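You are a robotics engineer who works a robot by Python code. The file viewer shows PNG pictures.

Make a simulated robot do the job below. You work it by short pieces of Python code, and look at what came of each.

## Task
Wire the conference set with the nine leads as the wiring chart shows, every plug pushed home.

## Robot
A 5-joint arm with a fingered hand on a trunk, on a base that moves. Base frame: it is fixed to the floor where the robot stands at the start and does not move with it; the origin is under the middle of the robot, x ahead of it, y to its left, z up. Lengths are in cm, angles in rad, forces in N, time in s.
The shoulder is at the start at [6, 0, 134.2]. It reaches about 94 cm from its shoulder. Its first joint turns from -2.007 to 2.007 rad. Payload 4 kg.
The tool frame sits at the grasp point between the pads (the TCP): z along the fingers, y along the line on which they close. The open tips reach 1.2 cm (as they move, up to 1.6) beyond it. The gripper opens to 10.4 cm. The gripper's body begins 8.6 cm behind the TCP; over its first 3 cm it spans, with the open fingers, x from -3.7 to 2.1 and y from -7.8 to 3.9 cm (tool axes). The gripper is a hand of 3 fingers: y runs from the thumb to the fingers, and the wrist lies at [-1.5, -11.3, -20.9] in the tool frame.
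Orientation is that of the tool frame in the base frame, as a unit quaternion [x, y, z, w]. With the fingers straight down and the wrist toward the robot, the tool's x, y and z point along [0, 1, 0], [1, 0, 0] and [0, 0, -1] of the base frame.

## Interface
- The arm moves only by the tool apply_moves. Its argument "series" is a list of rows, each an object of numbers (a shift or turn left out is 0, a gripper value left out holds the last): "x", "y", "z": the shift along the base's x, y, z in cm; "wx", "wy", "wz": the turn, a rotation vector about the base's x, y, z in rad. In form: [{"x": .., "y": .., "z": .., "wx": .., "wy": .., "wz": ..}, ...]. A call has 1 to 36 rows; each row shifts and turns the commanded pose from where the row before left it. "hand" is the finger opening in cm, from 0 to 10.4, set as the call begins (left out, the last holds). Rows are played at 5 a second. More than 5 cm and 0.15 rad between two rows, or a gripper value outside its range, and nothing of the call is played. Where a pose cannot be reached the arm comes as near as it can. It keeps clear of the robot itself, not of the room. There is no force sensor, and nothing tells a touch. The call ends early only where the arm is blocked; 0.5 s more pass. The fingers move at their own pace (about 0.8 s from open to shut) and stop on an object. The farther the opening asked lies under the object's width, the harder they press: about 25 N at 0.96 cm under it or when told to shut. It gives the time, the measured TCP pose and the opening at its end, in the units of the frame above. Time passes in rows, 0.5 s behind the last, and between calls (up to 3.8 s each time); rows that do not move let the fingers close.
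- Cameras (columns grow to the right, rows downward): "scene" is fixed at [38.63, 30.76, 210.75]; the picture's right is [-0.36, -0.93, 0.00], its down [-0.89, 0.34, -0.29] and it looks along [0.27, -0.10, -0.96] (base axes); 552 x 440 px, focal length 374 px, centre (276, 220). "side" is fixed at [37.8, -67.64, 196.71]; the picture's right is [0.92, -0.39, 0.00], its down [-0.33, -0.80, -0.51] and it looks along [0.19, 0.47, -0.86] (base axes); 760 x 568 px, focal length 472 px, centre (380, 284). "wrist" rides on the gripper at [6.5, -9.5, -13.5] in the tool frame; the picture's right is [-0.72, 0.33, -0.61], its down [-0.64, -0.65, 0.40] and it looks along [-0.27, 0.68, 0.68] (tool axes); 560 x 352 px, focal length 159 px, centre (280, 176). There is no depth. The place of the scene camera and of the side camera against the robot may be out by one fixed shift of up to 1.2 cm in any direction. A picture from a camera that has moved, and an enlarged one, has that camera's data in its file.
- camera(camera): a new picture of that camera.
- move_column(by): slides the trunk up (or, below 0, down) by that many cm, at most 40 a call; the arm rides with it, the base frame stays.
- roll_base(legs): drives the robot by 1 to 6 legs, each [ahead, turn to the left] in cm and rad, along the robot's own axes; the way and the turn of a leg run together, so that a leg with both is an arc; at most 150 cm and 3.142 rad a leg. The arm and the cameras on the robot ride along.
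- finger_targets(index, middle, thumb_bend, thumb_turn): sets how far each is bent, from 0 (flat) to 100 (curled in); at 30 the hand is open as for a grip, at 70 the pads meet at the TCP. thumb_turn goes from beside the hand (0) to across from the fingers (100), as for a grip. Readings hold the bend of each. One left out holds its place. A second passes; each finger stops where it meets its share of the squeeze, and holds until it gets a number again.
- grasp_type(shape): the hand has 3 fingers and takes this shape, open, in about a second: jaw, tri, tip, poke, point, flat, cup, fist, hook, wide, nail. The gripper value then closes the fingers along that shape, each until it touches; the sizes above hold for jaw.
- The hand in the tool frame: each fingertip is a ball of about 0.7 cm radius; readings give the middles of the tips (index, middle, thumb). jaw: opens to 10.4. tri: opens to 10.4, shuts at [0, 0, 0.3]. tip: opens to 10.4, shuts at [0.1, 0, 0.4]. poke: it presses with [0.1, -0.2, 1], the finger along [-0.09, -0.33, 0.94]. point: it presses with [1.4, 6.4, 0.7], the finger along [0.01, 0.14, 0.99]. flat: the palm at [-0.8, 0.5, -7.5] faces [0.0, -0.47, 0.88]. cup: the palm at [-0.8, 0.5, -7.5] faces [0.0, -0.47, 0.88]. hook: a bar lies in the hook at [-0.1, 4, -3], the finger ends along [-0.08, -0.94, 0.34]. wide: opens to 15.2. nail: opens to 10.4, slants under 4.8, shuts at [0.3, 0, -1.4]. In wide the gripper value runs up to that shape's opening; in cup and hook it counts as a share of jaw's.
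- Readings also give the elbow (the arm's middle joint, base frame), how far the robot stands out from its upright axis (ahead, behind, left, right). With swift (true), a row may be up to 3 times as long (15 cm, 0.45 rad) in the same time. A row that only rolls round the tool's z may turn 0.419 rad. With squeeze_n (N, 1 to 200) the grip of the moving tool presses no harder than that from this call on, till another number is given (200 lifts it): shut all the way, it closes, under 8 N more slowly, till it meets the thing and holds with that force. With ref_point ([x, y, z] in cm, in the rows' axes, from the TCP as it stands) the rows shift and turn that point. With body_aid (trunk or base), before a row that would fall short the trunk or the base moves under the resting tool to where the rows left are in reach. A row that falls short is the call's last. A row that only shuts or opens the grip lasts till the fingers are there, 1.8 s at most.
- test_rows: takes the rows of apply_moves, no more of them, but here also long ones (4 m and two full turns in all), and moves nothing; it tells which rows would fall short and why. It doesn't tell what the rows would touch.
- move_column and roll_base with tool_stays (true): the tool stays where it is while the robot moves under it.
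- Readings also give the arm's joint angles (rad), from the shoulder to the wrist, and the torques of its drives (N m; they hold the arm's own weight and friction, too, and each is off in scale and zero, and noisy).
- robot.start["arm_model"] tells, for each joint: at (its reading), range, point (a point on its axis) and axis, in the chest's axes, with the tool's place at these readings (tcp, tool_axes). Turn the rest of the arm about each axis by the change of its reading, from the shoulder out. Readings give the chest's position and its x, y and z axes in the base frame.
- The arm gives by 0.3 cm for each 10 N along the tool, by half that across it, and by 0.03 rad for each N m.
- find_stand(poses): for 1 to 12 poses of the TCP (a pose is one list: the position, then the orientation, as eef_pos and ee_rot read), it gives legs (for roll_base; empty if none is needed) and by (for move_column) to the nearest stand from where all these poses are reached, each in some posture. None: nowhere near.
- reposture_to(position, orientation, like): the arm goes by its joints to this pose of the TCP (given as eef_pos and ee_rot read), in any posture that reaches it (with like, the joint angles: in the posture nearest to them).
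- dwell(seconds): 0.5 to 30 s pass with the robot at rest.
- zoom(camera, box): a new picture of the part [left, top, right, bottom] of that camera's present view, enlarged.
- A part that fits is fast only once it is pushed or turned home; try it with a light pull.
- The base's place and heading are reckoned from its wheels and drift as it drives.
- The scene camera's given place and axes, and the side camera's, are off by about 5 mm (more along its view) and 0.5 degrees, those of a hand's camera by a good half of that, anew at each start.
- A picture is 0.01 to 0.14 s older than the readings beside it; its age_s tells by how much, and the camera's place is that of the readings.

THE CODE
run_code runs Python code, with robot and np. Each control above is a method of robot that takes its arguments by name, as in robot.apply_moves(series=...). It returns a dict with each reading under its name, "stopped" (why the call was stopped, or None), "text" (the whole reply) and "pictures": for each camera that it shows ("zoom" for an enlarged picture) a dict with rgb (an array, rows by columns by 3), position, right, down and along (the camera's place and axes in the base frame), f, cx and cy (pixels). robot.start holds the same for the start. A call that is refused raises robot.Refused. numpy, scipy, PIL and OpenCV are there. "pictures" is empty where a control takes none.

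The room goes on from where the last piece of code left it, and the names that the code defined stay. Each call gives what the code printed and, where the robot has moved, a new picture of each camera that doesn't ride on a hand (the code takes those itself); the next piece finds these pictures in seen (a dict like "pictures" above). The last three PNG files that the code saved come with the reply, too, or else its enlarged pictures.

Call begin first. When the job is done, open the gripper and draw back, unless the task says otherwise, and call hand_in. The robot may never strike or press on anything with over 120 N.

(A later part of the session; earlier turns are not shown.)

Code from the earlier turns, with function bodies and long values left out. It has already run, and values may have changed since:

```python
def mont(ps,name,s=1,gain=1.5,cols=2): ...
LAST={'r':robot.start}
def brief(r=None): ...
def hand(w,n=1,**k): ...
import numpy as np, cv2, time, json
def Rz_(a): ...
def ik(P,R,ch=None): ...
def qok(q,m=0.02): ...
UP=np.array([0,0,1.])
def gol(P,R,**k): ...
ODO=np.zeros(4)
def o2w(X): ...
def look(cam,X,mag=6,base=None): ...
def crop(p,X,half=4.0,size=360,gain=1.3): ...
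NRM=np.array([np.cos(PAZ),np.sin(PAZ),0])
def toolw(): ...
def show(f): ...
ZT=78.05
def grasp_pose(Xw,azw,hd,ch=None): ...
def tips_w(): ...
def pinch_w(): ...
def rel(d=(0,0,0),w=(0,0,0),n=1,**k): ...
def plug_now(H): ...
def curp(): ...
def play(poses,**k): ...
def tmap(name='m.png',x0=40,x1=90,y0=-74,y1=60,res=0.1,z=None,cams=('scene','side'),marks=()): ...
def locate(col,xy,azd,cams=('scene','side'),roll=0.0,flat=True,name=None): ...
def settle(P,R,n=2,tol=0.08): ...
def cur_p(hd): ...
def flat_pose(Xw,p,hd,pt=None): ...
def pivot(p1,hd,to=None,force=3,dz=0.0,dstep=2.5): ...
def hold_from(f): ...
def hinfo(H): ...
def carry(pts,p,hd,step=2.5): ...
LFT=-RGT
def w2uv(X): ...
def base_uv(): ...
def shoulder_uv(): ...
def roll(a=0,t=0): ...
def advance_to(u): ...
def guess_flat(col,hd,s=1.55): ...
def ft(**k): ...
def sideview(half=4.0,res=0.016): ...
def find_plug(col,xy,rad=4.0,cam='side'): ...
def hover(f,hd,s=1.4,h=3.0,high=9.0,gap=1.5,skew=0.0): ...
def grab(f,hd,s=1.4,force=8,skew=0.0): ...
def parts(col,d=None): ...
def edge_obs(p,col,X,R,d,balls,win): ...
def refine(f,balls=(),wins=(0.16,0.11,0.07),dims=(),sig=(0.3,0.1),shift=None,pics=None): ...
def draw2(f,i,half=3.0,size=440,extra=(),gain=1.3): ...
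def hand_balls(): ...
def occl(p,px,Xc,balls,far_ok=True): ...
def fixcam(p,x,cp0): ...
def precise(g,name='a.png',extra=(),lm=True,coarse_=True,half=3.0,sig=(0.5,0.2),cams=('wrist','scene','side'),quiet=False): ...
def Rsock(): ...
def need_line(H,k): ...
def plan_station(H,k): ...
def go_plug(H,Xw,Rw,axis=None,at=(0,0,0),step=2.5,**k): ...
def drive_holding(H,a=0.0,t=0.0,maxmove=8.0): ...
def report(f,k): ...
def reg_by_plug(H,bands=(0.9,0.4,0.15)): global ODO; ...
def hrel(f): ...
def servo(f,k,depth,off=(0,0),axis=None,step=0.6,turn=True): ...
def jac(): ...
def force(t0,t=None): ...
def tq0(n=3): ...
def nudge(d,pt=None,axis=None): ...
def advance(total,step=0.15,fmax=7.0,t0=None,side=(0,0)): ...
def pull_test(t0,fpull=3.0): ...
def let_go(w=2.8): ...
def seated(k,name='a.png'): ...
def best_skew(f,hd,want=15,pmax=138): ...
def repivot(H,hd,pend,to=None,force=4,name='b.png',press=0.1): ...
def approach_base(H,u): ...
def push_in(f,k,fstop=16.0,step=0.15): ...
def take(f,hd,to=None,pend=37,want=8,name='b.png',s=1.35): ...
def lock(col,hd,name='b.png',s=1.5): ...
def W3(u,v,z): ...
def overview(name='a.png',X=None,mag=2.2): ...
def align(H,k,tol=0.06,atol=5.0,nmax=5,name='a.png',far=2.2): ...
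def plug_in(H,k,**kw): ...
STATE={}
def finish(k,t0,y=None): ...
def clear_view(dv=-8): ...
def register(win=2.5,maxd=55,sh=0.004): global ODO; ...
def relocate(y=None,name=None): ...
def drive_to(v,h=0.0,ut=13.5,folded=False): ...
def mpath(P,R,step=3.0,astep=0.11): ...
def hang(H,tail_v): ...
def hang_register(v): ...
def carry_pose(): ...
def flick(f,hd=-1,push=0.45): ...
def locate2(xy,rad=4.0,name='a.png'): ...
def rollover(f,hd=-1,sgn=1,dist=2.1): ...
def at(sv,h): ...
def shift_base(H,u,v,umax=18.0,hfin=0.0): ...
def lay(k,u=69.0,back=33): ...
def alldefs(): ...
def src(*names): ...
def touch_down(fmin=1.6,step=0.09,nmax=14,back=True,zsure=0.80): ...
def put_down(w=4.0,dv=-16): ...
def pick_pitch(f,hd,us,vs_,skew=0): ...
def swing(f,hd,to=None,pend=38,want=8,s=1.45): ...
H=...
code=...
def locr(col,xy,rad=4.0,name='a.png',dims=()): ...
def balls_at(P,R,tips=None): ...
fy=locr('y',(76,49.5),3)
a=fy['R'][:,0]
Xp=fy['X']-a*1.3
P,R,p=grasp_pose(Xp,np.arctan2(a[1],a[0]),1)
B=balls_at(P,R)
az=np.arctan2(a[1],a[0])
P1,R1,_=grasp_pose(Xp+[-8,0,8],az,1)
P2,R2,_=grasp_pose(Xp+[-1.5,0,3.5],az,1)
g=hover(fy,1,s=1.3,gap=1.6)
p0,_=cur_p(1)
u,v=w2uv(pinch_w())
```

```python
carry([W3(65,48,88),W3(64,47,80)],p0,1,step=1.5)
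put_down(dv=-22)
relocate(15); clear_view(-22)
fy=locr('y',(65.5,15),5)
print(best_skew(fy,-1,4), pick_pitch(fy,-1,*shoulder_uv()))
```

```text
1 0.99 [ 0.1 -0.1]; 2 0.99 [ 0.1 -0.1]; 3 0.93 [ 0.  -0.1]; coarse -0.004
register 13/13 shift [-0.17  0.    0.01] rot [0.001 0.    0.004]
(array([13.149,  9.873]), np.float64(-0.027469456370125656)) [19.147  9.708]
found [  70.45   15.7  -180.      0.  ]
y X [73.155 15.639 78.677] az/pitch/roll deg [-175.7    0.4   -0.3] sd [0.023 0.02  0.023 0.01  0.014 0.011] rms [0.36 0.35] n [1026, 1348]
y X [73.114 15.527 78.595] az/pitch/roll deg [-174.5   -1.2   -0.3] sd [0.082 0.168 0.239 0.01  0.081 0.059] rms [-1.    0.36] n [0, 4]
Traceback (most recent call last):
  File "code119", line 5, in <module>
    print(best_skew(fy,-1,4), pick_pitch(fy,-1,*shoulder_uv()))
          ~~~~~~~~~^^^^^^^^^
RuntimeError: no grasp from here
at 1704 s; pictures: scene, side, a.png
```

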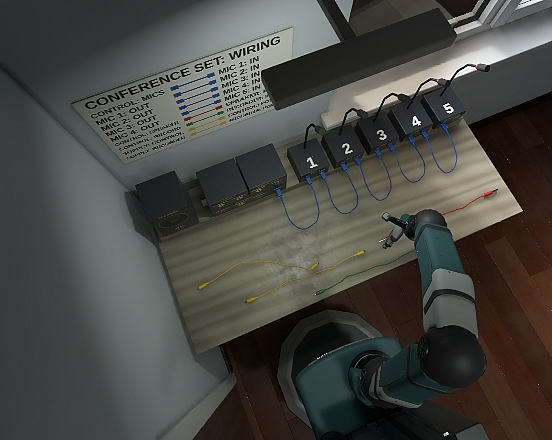

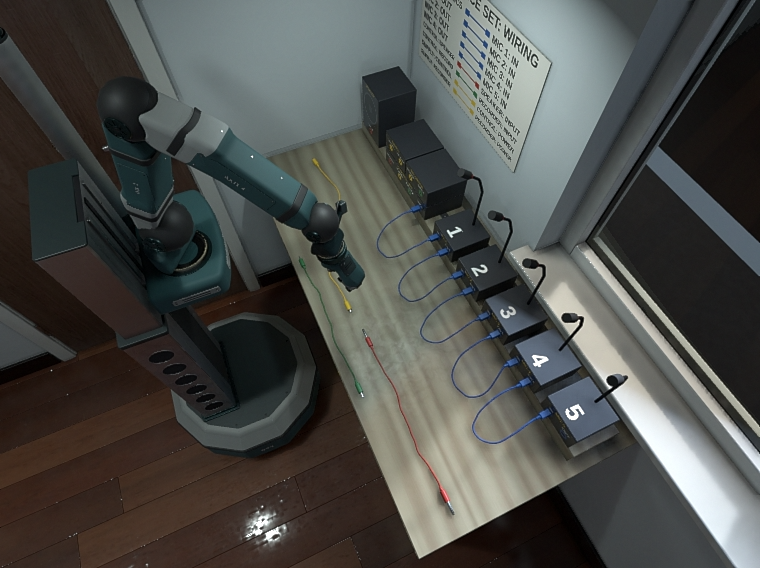

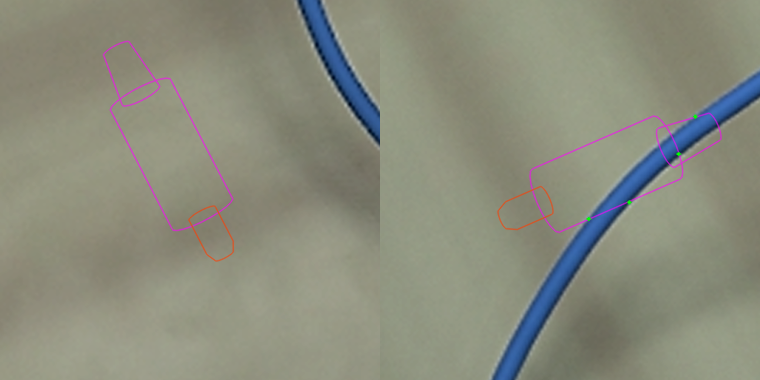

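```python
clear_view(22)
tmap('m.png',x0=42,x1=75,y0=-15,y1=55,res=0.07,cams=('scene',))
fy=locr('y',(56,11),4)
print(best_skew(fy,-1,4), pick_pitch(fy,-1,*shoulder_uv()))
```

```text
found [ 55.1   10.3  -72.     0.78]
y X [55.421  9.19  78.681] az/pitch/roll deg [-72.9  -0.4   0. ] sd [0.01  0.012 0.023 0.01  0.013 0.005] rms [0.1  0.09] n [1130, 1333]
y X [55.431  9.175 78.672] az/pitch/roll deg [-73.4  -0.   -0.2] sd [0.009 0.011 0.03  0.01  0.016 0.005] rms [0.56 0.71] n [23, 24]
4.0 (np.float64(73.66980812371722), np.float64(77.24464530430836))
at 1707 s; pictures: scene, side, m.png, a.png
```

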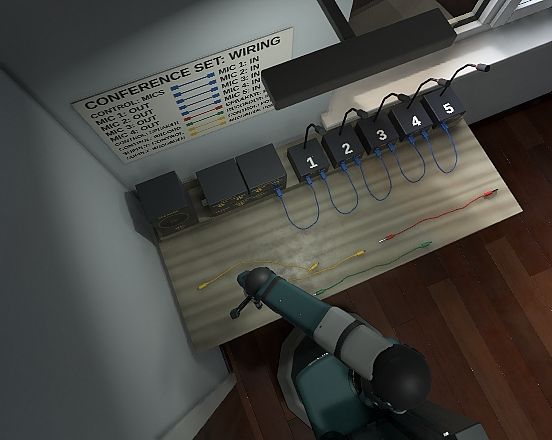

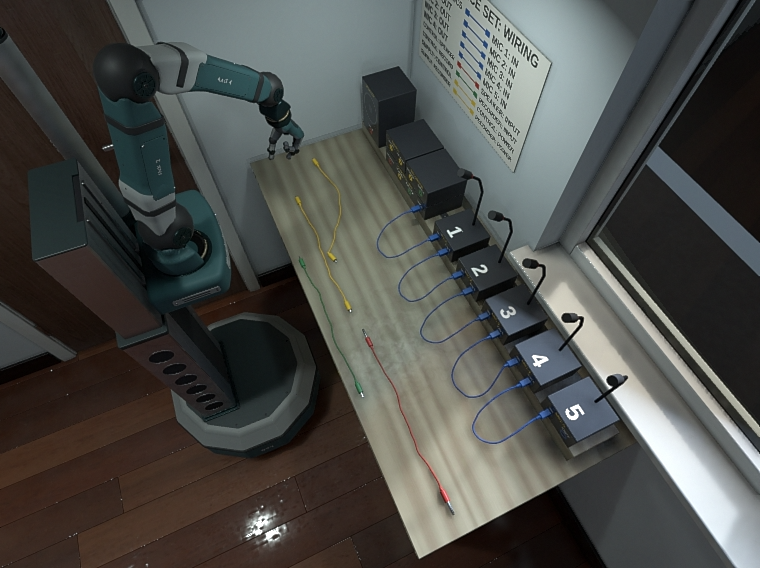

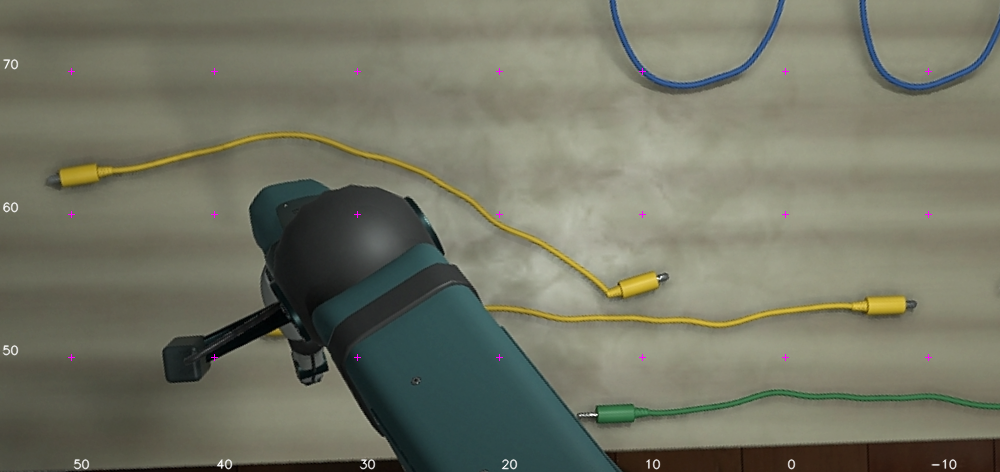

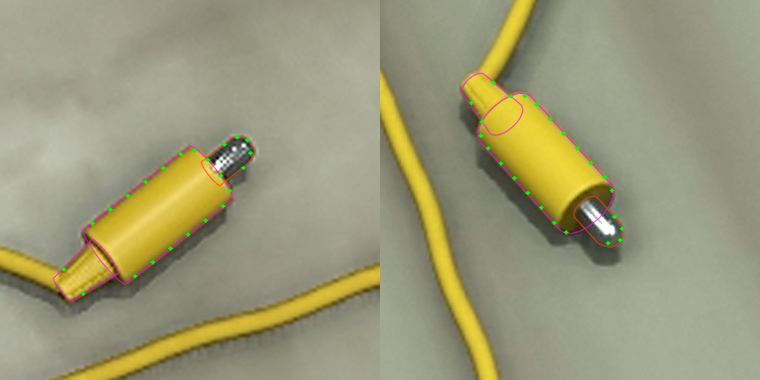

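```python
roll(-8); relocate(15)
code='''
def take(f,hd,to=None,pend=37,want=8,name='b.png',s=1.35,gap=1.7):
    sk=best_skew(f,hd,want); print('skew',sk)
    g=hover(f,hd,skew=sk,gap=gap,s=s); grab(g,hd,force=10,skew=sk,s=s)
    if LAST['r']['grip_width']<0.2: raise RuntimeError('nothing in the fingers')
    pivot(np.radians(pend),hd,to=to,force=4)
    return lock(f['col'],hd,name,s+0.15)
'''
open('lib38.py','w').write(code); exec(code)
H=take(fy,-1,to=(65,12),s=1.45,want=0,gap=1.1,pend=38)
plan_station(H,'c_pow'); brief()
```

```text
1 0.98 [-0.1 -0.1]; 2 0.98 [-0.1 -0.1]; 3 0.93 [-0.2 -0.1]; coarse -0.004
register 13/13 shift [-0.22  0.04  0.  ] rot [ 0.001 -0.     0.005]
(array([ 5.058, 10.116]), np.float64(-0.026383733467762127)) [11.056  9.958]
skew 0.0
p 77.1 q [ 0.005  0.631  0.     2.347  0.    -0.515 -0.363]
wrist sees it shifted by [-0.063 -0.009 -0.01 ] n [5950] rms [0.08]
touch 1.16:0.5 1.00:0.1 0.96:0.6 0.86:3.2 0.82:3.4
t 1726.6 pos [54.32, 9.83, 79.57] w 0.08 bend [66.0, 100.0, 69.0, 100.0] tips [[0.15, 0.87, 0.5], [-0.93, -0.27, -5.74], [-0.3, -1.2, 0.34]] stop None
Traceback (most recent call last):
  File "code121", line 11, in <module>
    H=take(fy,-1,to=(65,12),s=1.45,want=0,gap=1.1,pend=38)
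RuntimeError: nothing in the fingers
at 1727 s; pictures: scene, side, 3000_zoom.png, 3001_zoom.png, 3007_zoom.png
```

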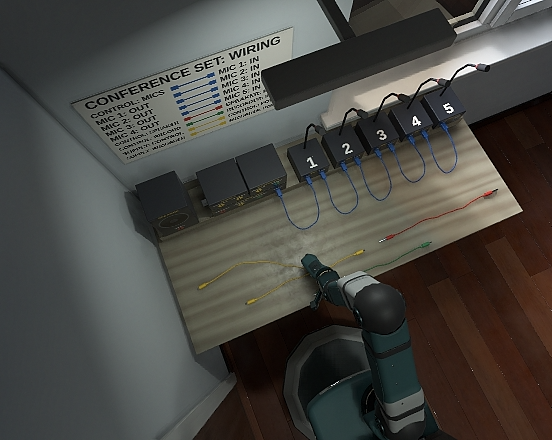

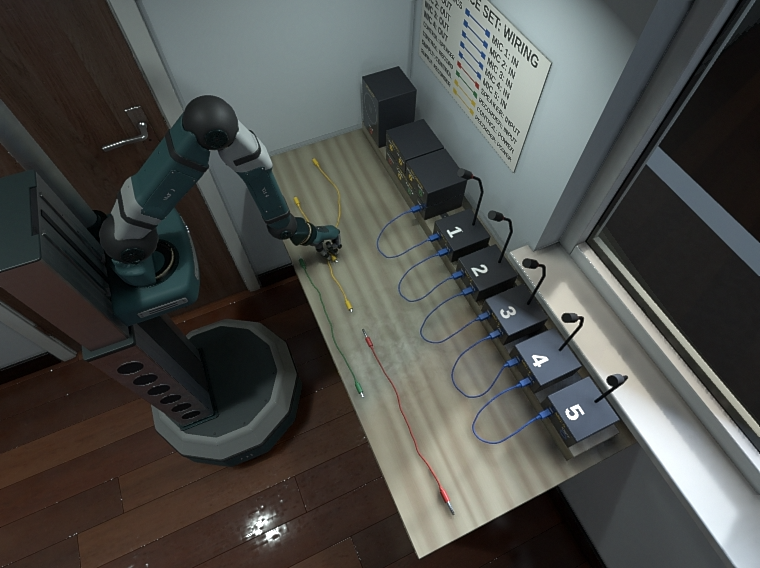

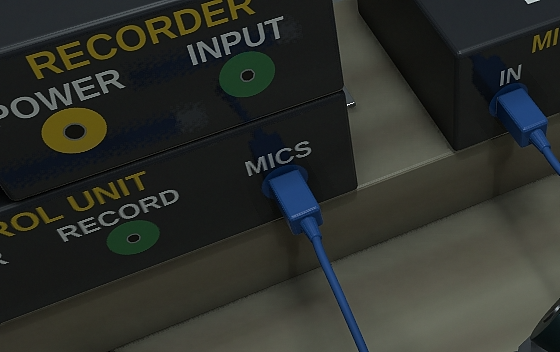

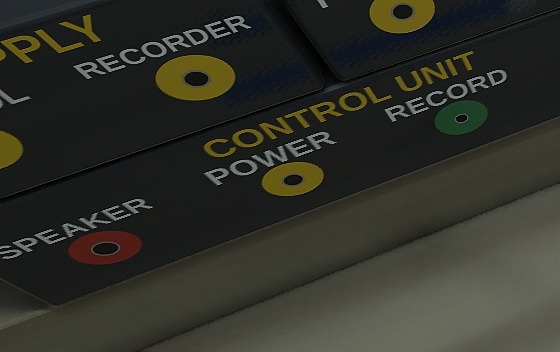

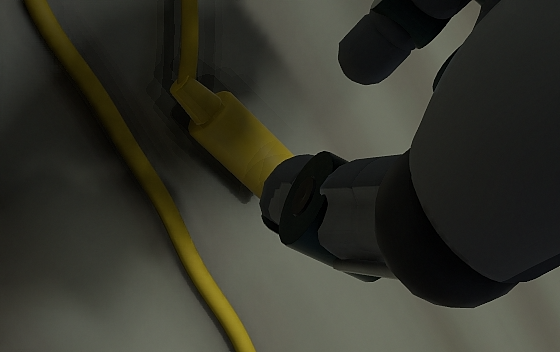

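```python
rel(); brief(); print(pinch_w(),tips_w())
Xp=pinch_w()
mont([crop(look(c,Xp,6 if c!='wrist' else 4),Xp,3.5,450,1.6) for c in ('wrist','scene','side')],'a.png',1,1,3)
```

```text
t 1726.9 pos [54.32, 9.83, 79.57] w 0.08 bend [66.0, 100.0, 69.0, 100.0] tips [[0.15, 0.87, 0.5], [-0.9, -0.11, -5.81], [-0.3, -1.2, 0.34]] stop None
[55.081 10.684 79.169] [[55.892 11.006 79.047]
 [54.869 11.076 85.436]
 [54.026 10.025 79.308]]
at 1727 s; pictures: scene, side, a.png
```

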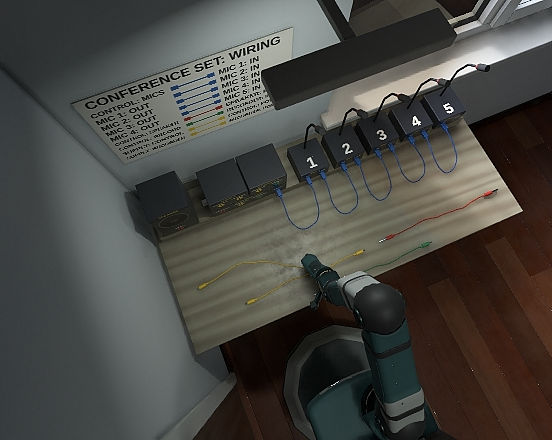

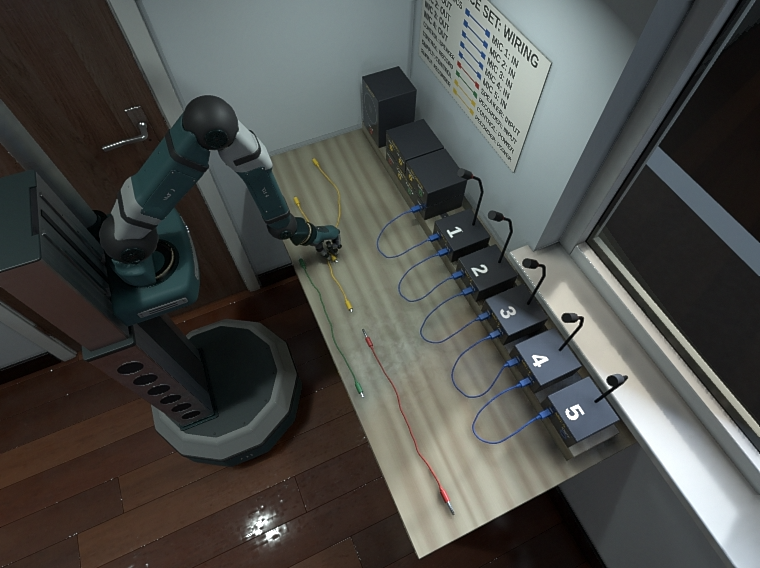

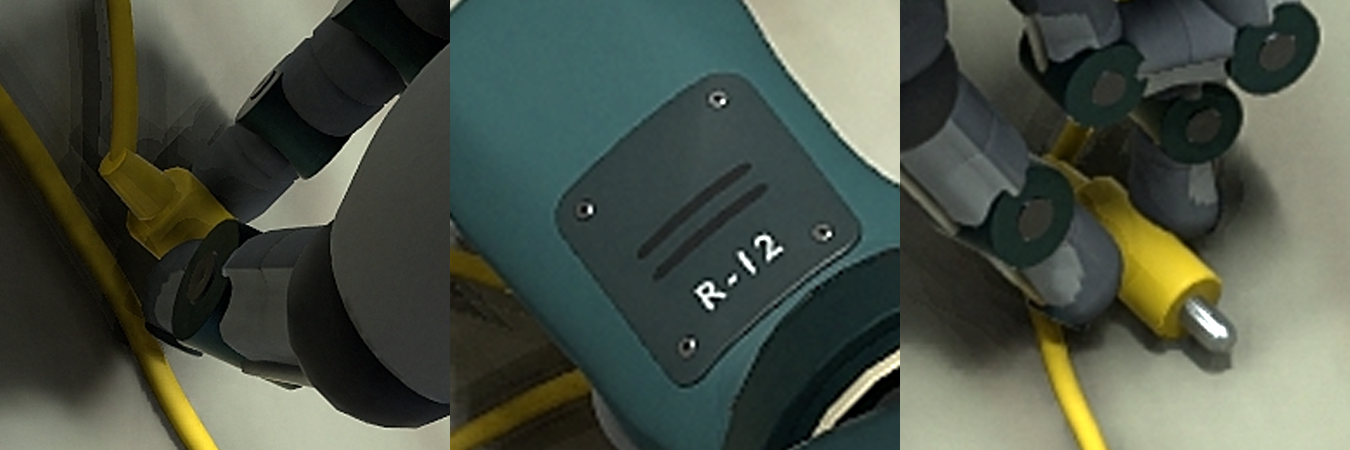

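```python
rel([0,0,-0.15])
pivot(np.radians(60),-1,to=(64,13),force=4)
Xs=pinch_w(); put_down(dv=22)
fy=locr('y',Xs[:2],4)
print(best_skew(fy,-1,0), pick_pitch(fy,-1,*shoulder_uv()))
```

```text
pivot [ 77.326 -73.325] [ 59.778 -51.717] [63.905 12.942 78.979]
t 1731.0 pos [63.1, 12.01, 79.35] w 0.14 bend [67.0, 99.0, 69.0, 100.0] tips [[0.14, 0.81, 0.41], [-0.85, -0.28, -5.63], [-0.33, -1.29, 0.41]] stop None
found [ 64.16  12.44 -42.     0.84]
y X [65.127 11.696 78.664] az/pitch/roll deg [-40.8  -0.1   0. ] sd [0.011 0.012 0.02  0.01  0.009 0.005] rms [0.1  0.11] n [1076, 1433]
y X [65.142 11.686 78.658] az/pitch/roll deg [-40.9  -0.3   0.1] sd [0.01  0.01  0.024 0.01  0.013 0.006] rms [0.78 0.6 ] n [23, 25]
0.0 (np.float64(43.306854871979326), np.float64(36.92040045380261))
at 1741 s; pictures: scene, side, a.png
```

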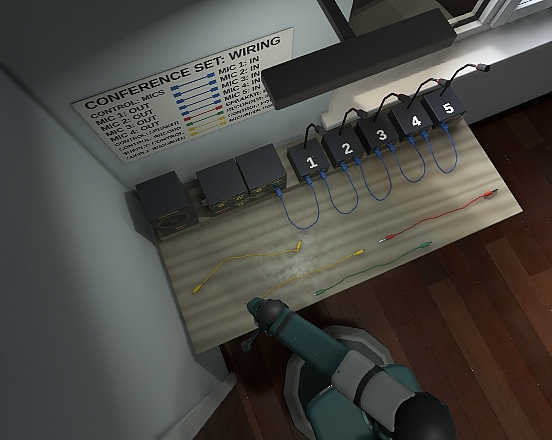

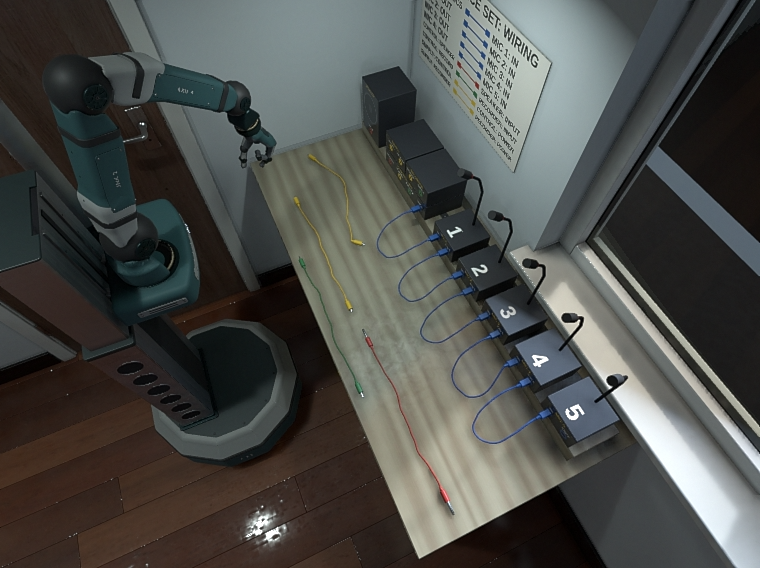

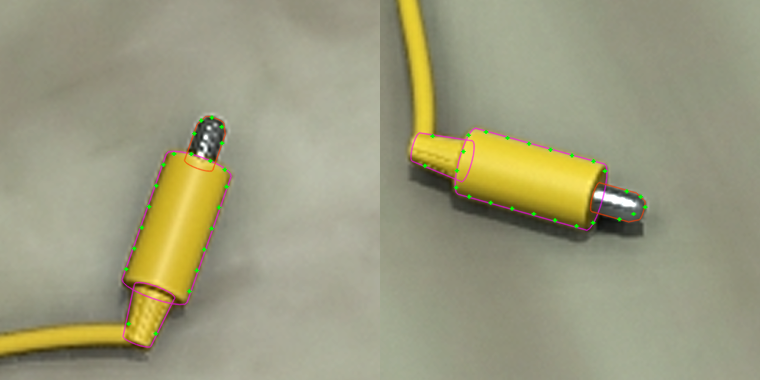

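```python
code='''
def take(f,hd,to=None,pend=37,want=8,name='b.png',s=1.35,gap=1.7):
    sk=best_skew(f,hd,want); print('skew',sk)
    g=hover(f,hd,skew=sk,gap=gap,s=s); grab(g,hd,force=10,skew=sk,s=s)
    if tip_gap()<1.75: raise RuntimeError('nothing in the fingers')
    if to is not None or abs(np.degrees(cur_p(hd)[0])-pend)>3: pivot(np.radians(pend),hd,to=to,force=4)
    return lock(f['col'],hd,name,s+0.15)
def tip_gap():
    t=np.array(LAST['r']['fingertips'],float); return float(np.linalg.norm(t[0]-t[2]))
'''
open('lib38.py','w').write(code); exec(code)
H=take(fy,-1,s=1.5,want=2,pend=39)
plan_station(H,'c_pow'); brief(); print(tip_gap())
```

```text
skew 2.0
p 47.0 q [-0.08   0.806  0.     2.189  0.    -0.8   -0.997]
wrist sees it shifted by [-0.189 -0.092 -0.036] n [5906] rms [0.06]
touch 1.18:0.5 1.04:0.6 1.05:0.7 0.63:-0.3 0.65:0.5 0.62:1.0 0.70:4.7
t 1757.7 pos [62.92, 11.75, 79.36] w 0.38 bend [66.0, 97.0, 66.0, 100.0] tips [[0.2, 0.92, 0.5], [-0.81, -0.36, -5.3], [-0.05, -1.3, 0.33]] stop None
pivot [ 46.944 -43.127] [ 39.168 -38.98 ] [63.851 12.508 78.859]
t 1759.7 pos [62.92, 11.63, 79.15] w 0.45 bend [66.0, 97.0, 66.0, 100.0] tips [[0.06, 0.81, 0.51], [-0.83, -0.3, -5.41], [0.1, -1.52, 0.36]] stop None
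touch 0.95:-0.1 0.96:-0.6 0.79:0.4 0.78:1.0 0.75:3.4 0.73:5.7
y X [64.857 11.469 81.052] az/pitch/roll deg [-44.8   2.3   0. ] sd [0.013 0.014 0.029 0.01  0.013 0.008] rms [0.21 0.27 0.19] n [1162, 618, 711]
y X [64.879 11.475 80.986] az/pitch/roll deg [-43.4  -0.2  -0.1] sd [0.01  0.011 0.023 0.01  0.016 0.011] rms [0.71 0.19 0.31] n [5, 11, 14]
in hand: X [-0.676 -0.327  1.757] p 39.1 skew -4.5 roll -0.0
wrist [ 68.11   11.683 100.372] psi 48.7 now 1.7 shoulder (np.float64(11.1), np.float64(10.0)) u for this v 66.6 dist 12.1
  u 24 v -38.5 dist 67.8  u 27 v -35.1 dist 63.4  u 30 v -31.7 dist 58.9
t 1766.5 pos [62.96, 11.71, 81.68] w 0.22 bend [65.0, 100.0, 66.0, 100.0] tips [[0.08, 0.86, 0.48], [-0.89, -0.21, -5.88], [0.07, -1.29, 0.28]] stop None
2.159305443886992
at 1767 s; pictures: scene, side, b.png
```

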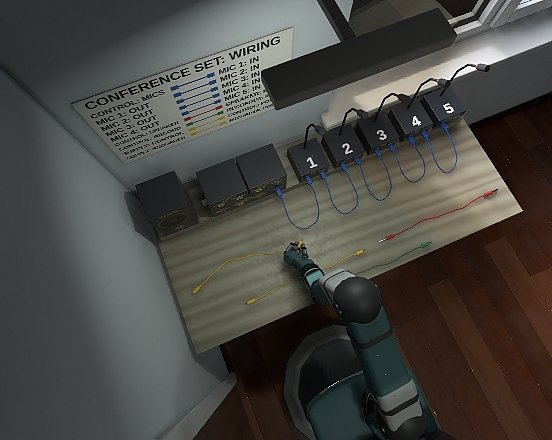

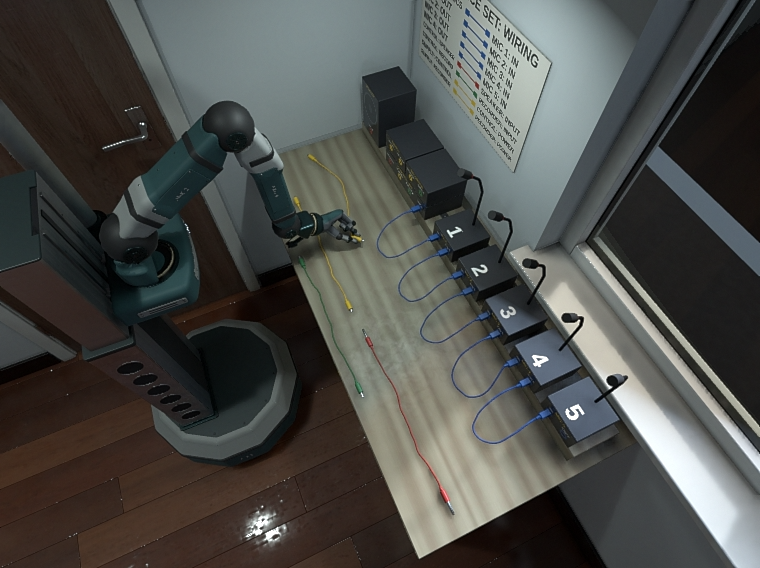

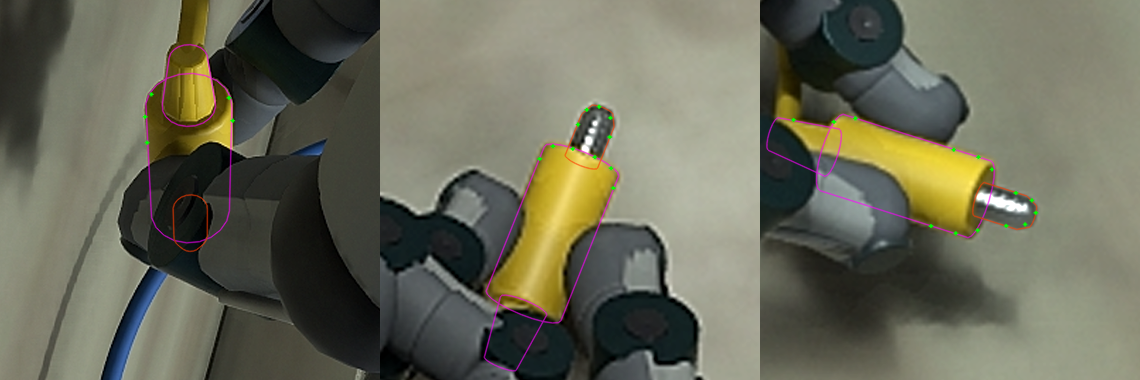

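```python
hang(H,44); brief(); print(tip_gap())
carry_pose()
drive_to(-27,folded=True)
hang_register(-10)
lay('c_pow',u=67.0)
register(win=2)
f=precise(plug_now(H),name='c.png'); hinfo(hold_from(f)); H=hold_from(f); plan_station(H,'c_pow')
overview('a.png',X=W3(68,6,80),mag=2)
```

```text
t 1774.4 pos [65.5, 35.31, 123.97] w 0.17 bend [66.0, 100.0, 66.0, 100.0] tips [[0.19, 0.8, 0.52], [-0.89, -0.21, -5.88], [0.07, -1.29, 0.28]] stop None
2.1071544793868338
base (array([ 15.16 , -25.173]), np.float64(-0.021083014300805836))
1 0.97 [-1.4 -0.1]; 2 0.99 [-1.3 -0.1]; 3 0.94 [-1.2 -0.1]; 4 0.51 [ 0.4 -4.7]; coarse 0.007
register 13/13 shift [ 0.09  0.03 -0.05] rot [ 0.     0.001 -0.   ]
(array([ 13.99 , -25.764]), np.float64(-0.015282503972860795)) [ 19.989 -25.856]
register 8/9 shift [ 0.15 -0.12 -0.01] rot [ 0.001  0.001 -0.   ]
lm 6 [0.2 0.1 0.1 0.2 0.1 0.2] [-0.014 -0.012 -0.018  0.001  0.     0.   ]
y X [75.334 24.284 89.7  ] az/pitch/roll deg [0.2 7.6 0.3] sd [0.01  0.011 0.019 0.01  0.012 0.011] rms [0.89 0.21 0.24] n [5, 13, 12]
in hand: X [-0.784 -0.26   1.899] p 42.1 skew -2.9 roll 0.1
wrist [ 68.392  12.05  101.208] psi 48.4 now 38.2 shoulder (np.float64(20.1), np.float64(-26.0)) u for this v 34.7 dist 51.9
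  u 24 v -38.0 dist 67.8  u 27 v -34.6 dist 63.3  u 30 v -31.2 dist 58.9
at 1807 s; pictures: scene, side, c.png, a.png
```

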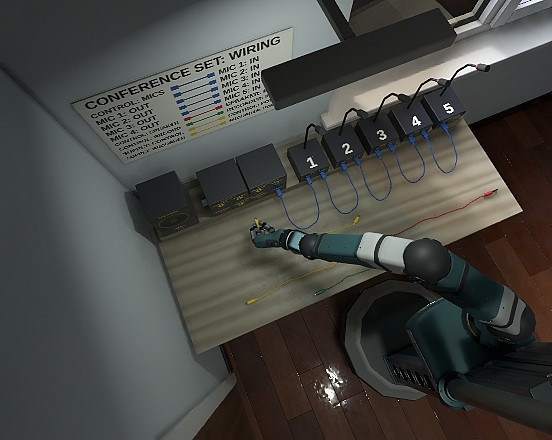

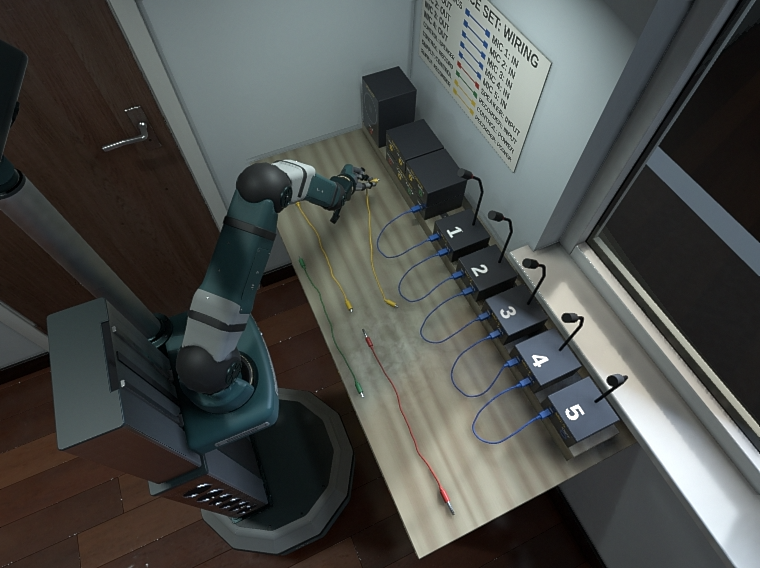

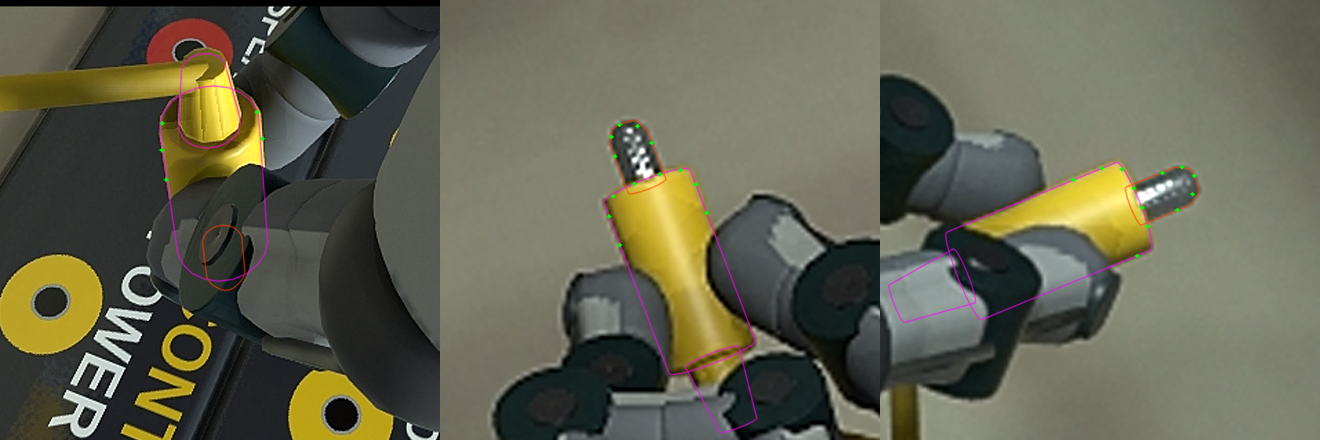

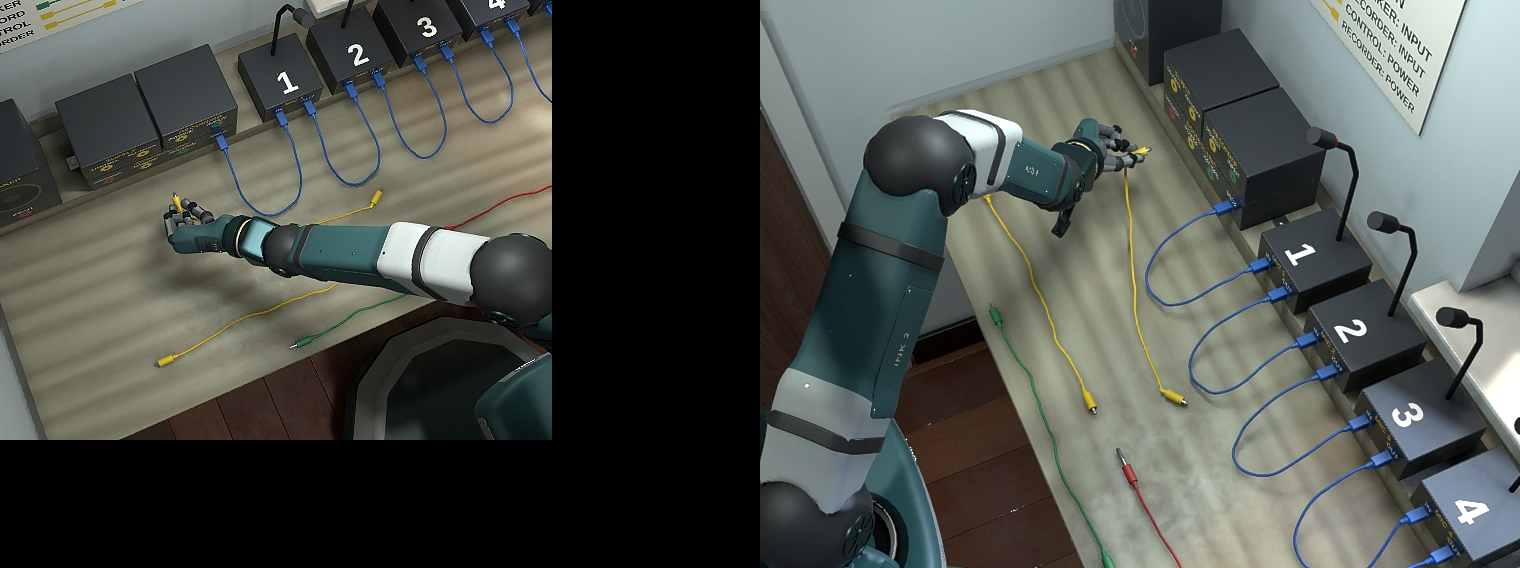

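```python
approach_base(H,22.2)
register(win=2); plan_station(H,'c_pow')
k='c_pow'
f,good=align(H,k,tol=0.05); STATE.update(f=f,k=k); print(good, ik(*curp()))
```

```text
base (array([ 21.954, -25.965]), np.float64(-0.01399721971744805)) shoulder [ 27.953 -26.049]
register 10/10 shift [-0.01 -0.07 -0.02] rot [-0.001 -0.    -0.001]
wrist [ 68.392  12.05  101.208] psi 48.4 now 43.3 shoulder (np.float64(27.9), np.float64(-26.1)) u for this v 34.6 dist 52.1
  u 24 v -38.0 dist 67.8  u 27 v -34.6 dist 63.3  u 30 v -31.2 dist 58.9
c_pow: tip depth -4.18 left 0.914 up 0.531 | yaw -9.0 pitch -7.0 roll -5.5 | body gap 5.06
c_pow: tip depth -0.64 left 0.108 up 0.260 | yaw -3.8 pitch -9.1 roll -20.0 | body gap 1.52
c_pow: tip depth -0.29 left -0.389 up 0.114 | yaw 2.4 pitch -2.9 roll -17.3 | body gap 1.19
c_pow: tip depth -0.38 left 0.036 up 0.001 | yaw -0.2 pitch -0.0 roll -7.7 | body gap 1.28
rms [-1 -1 -1] n [0, 0, 0]
in hand: X [-0.396  0.35  -0.171] p 22.3 skew -8.3 roll -3.1
True [-0.789  1.09   0.     1.478  0.    -0.555 -1.469]
at 1825 s; pictures: scene, side, a.png
```

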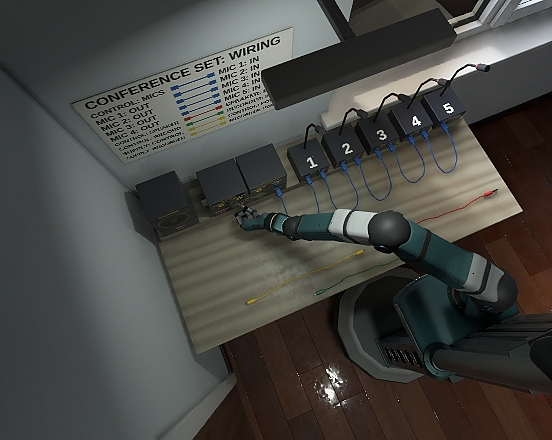

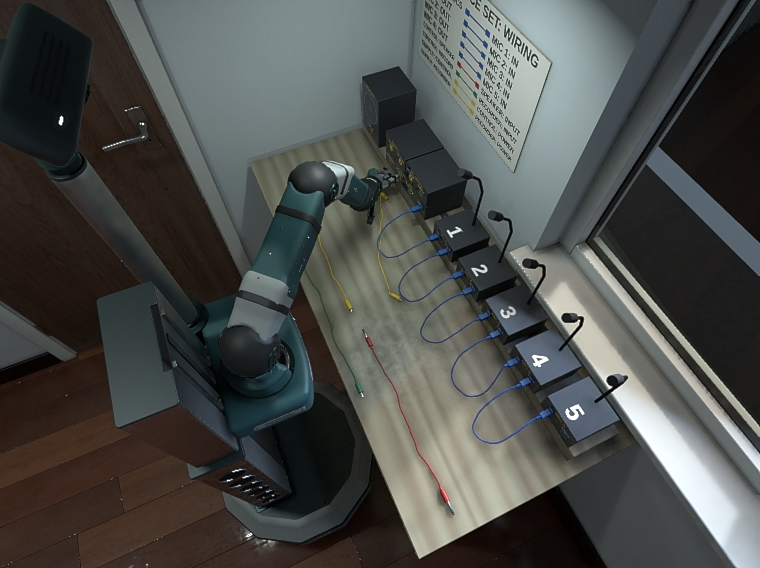

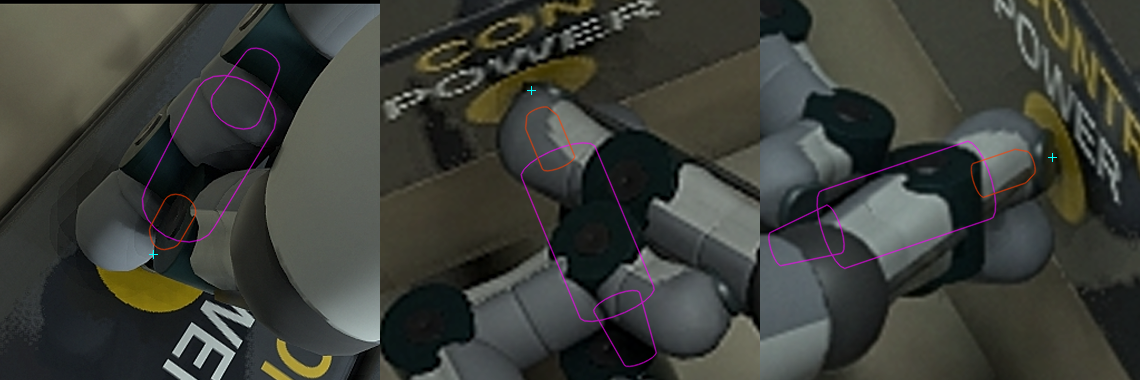

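```python
brief(); print(tip_gap(), [w2uv(t) for t in tips_w()])
Pc,Rc=curp(); gol(Pc+Rz_(-ODO[3])@(-NRM*6+UP*4),Rc); rel([0,0,6],n=2)
hand(3,squeeze_n=200)
clear_view(-20)
tmap('m.png',x0=45,x1=92,y0=-20,y1=45,res=0.07)
```

```text
t 1822.3 pos [83.67, 25.39, 85.04] w 0.0 bend [72.0, 93.0, 70.0, 100.0] tips [[0.36, -0.45, 0.14], [-0.95, -0.37, -4.83], [-0.7, 0.36, 0.04]] stop None
1.337796696064092 [array([83.682, 23.112]), array([79.61, 23.2 ]), array([83.875, 24.132])]
at 1839 s; pictures: scene, side, m.png
```

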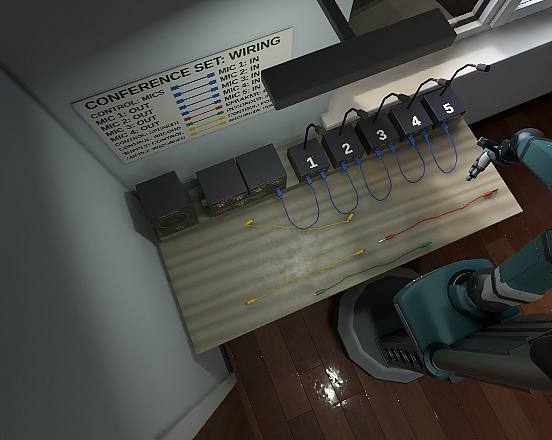

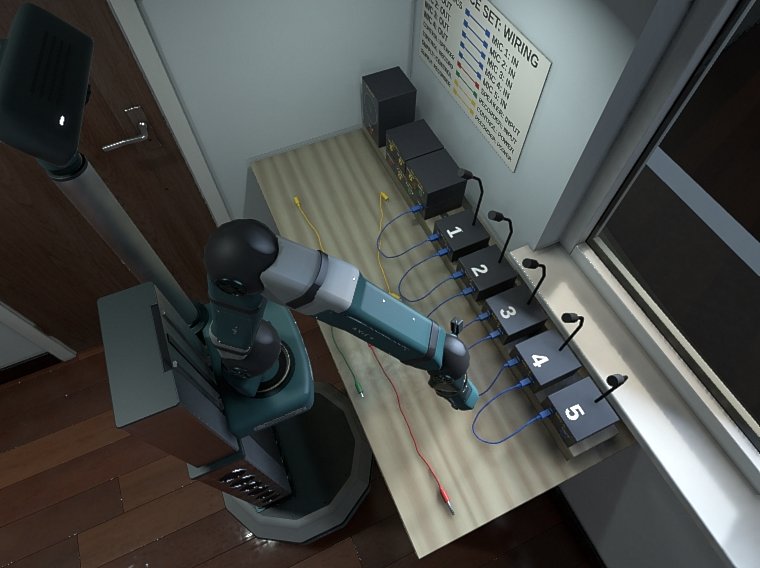

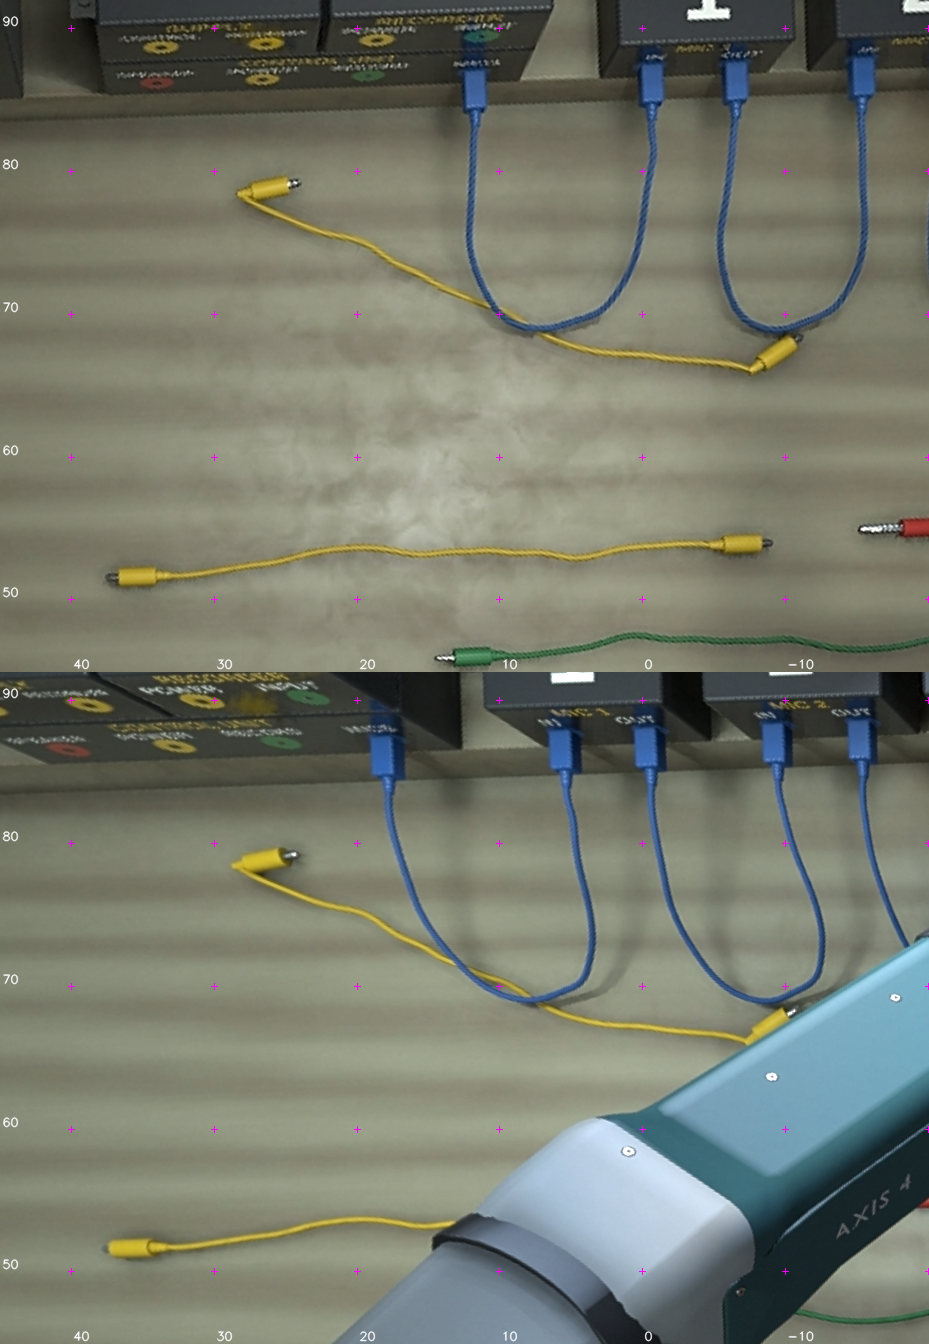

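```python
fy=locr('y',(78.8,26.2),3)
hand(3.2,squeeze_n=200)
a=fy['R'][:,0]; az0=np.arctan2(a[1],a[0]); Xp=fy['X']-a*1.2; Xp[2]=ZT+0.7; print(w2uv(Xp))
for sk in (0,10,20,30,40,50):
    try:
        P,R,p=grasp_pose(Xp,az0+np.radians(sk),-1); B=balls_at(P,R); q=ik(P,R)
        i=int(np.argmax([c@NRM+r for c,r in B]))
        print(sk,round(np.degrees(p)),qok(q),'max u %.1f at z %.1f'%(B[i][0]@NRM+B[i][1],B[i][0][2]))
    except Exception as e: print(sk,e)
```

```text
found [ 78.75  26.1  -78.     0.78]
y X [79.014 24.947 78.679] az/pitch/roll deg [-78.3  -0.1   0.1] sd [0.013 0.014 0.023 0.01  0.014 0.007] rms [0.23 0.21] n [1075, 1136]
y X [79.026 24.911 78.69 ] az/pitch/roll deg [-78.6   0.7  -0.1] sd [0.012 0.013 0.03  0.01  0.014 0.007] rms [0.58 0.33] n [25, 22]
[79.632 23.383]
0 117 True max u 85.6 at z 85.7
10 108 True max u 85.7 at z 86.3
20 99 True max u 85.2 at z 86.5
30 92 True max u 84.4 at z 86.6
40 85 True max u 83.3 at z 87.2
50 78 True max u 82.5 at z 81.8
at 1840 s; pictures: scene, side, a.png
```

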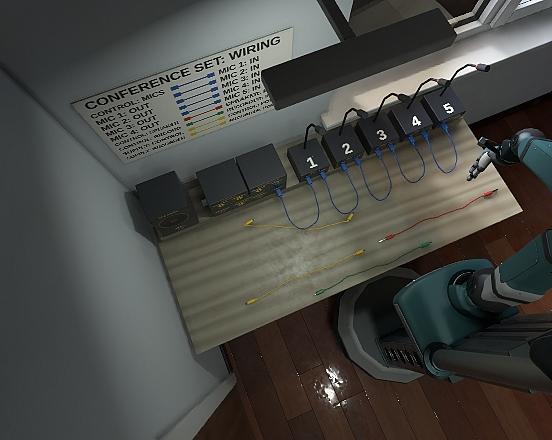

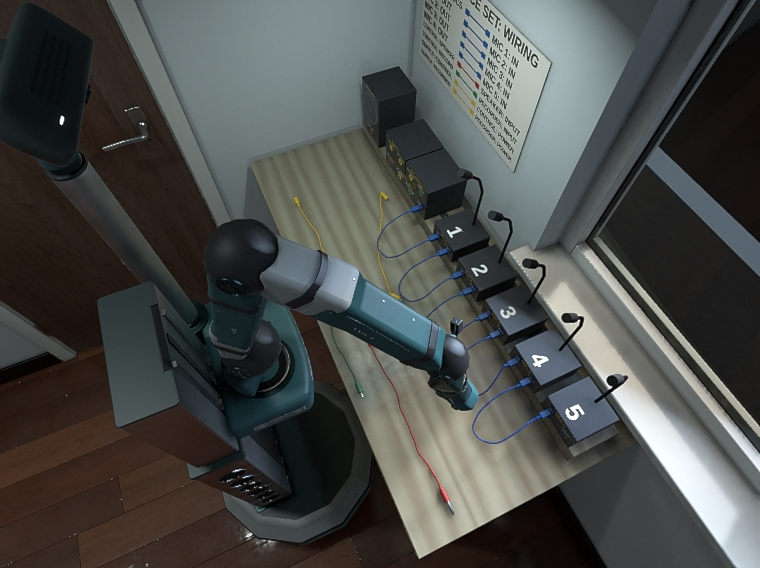

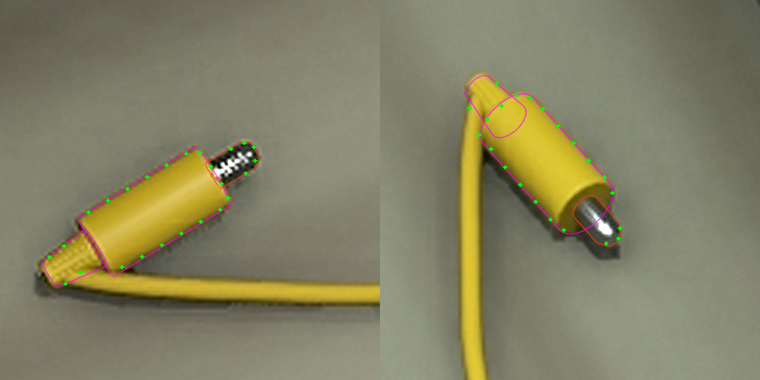

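```python
hand(0.9,squeeze_n=5)
pr=np.radians(50)
play(mpath(*flat_pose(np.array([73,22,ZT+8]),pr,-1)[:2]))
register(win=2)
P,R,az=flat_pose(np.array([77.3,21.3,ZT+3]),pr,-1); gol(P,R,step=1.0); print(np.degrees(az), max(c@NRM+r for c,r in hand_balls()))
P,R,az=flat_pose(np.array([77.3,21.3,ZT+1.2]),pr,-1); gol(P,R,step=0.8); settle(P,R,1)
touch_down(); X0=pinch_w()
carry([X0+[-4,0.5,0],X0+[-9,2,0]],pr,-1,step=0.6)
rel([0,0,6],n=3); rel([0,0,5],n=2); clear_view(-20)
tmap('m.png',x0=45,x1=92,y0=-20,y1=45,res=0.07,cams=('scene',))
```

```text
register 5/5 shift [ 0.1   0.05 -0.  ] rot [ 0.    -0.     0.001]
-3.8204983072398675 78.64393150398476
touch 1.08:0.2 1.09:1.3 0.86:0.0 0.76:0.2 0.74:2.4
at 1868 s; pictures: scene, side, m.png
```

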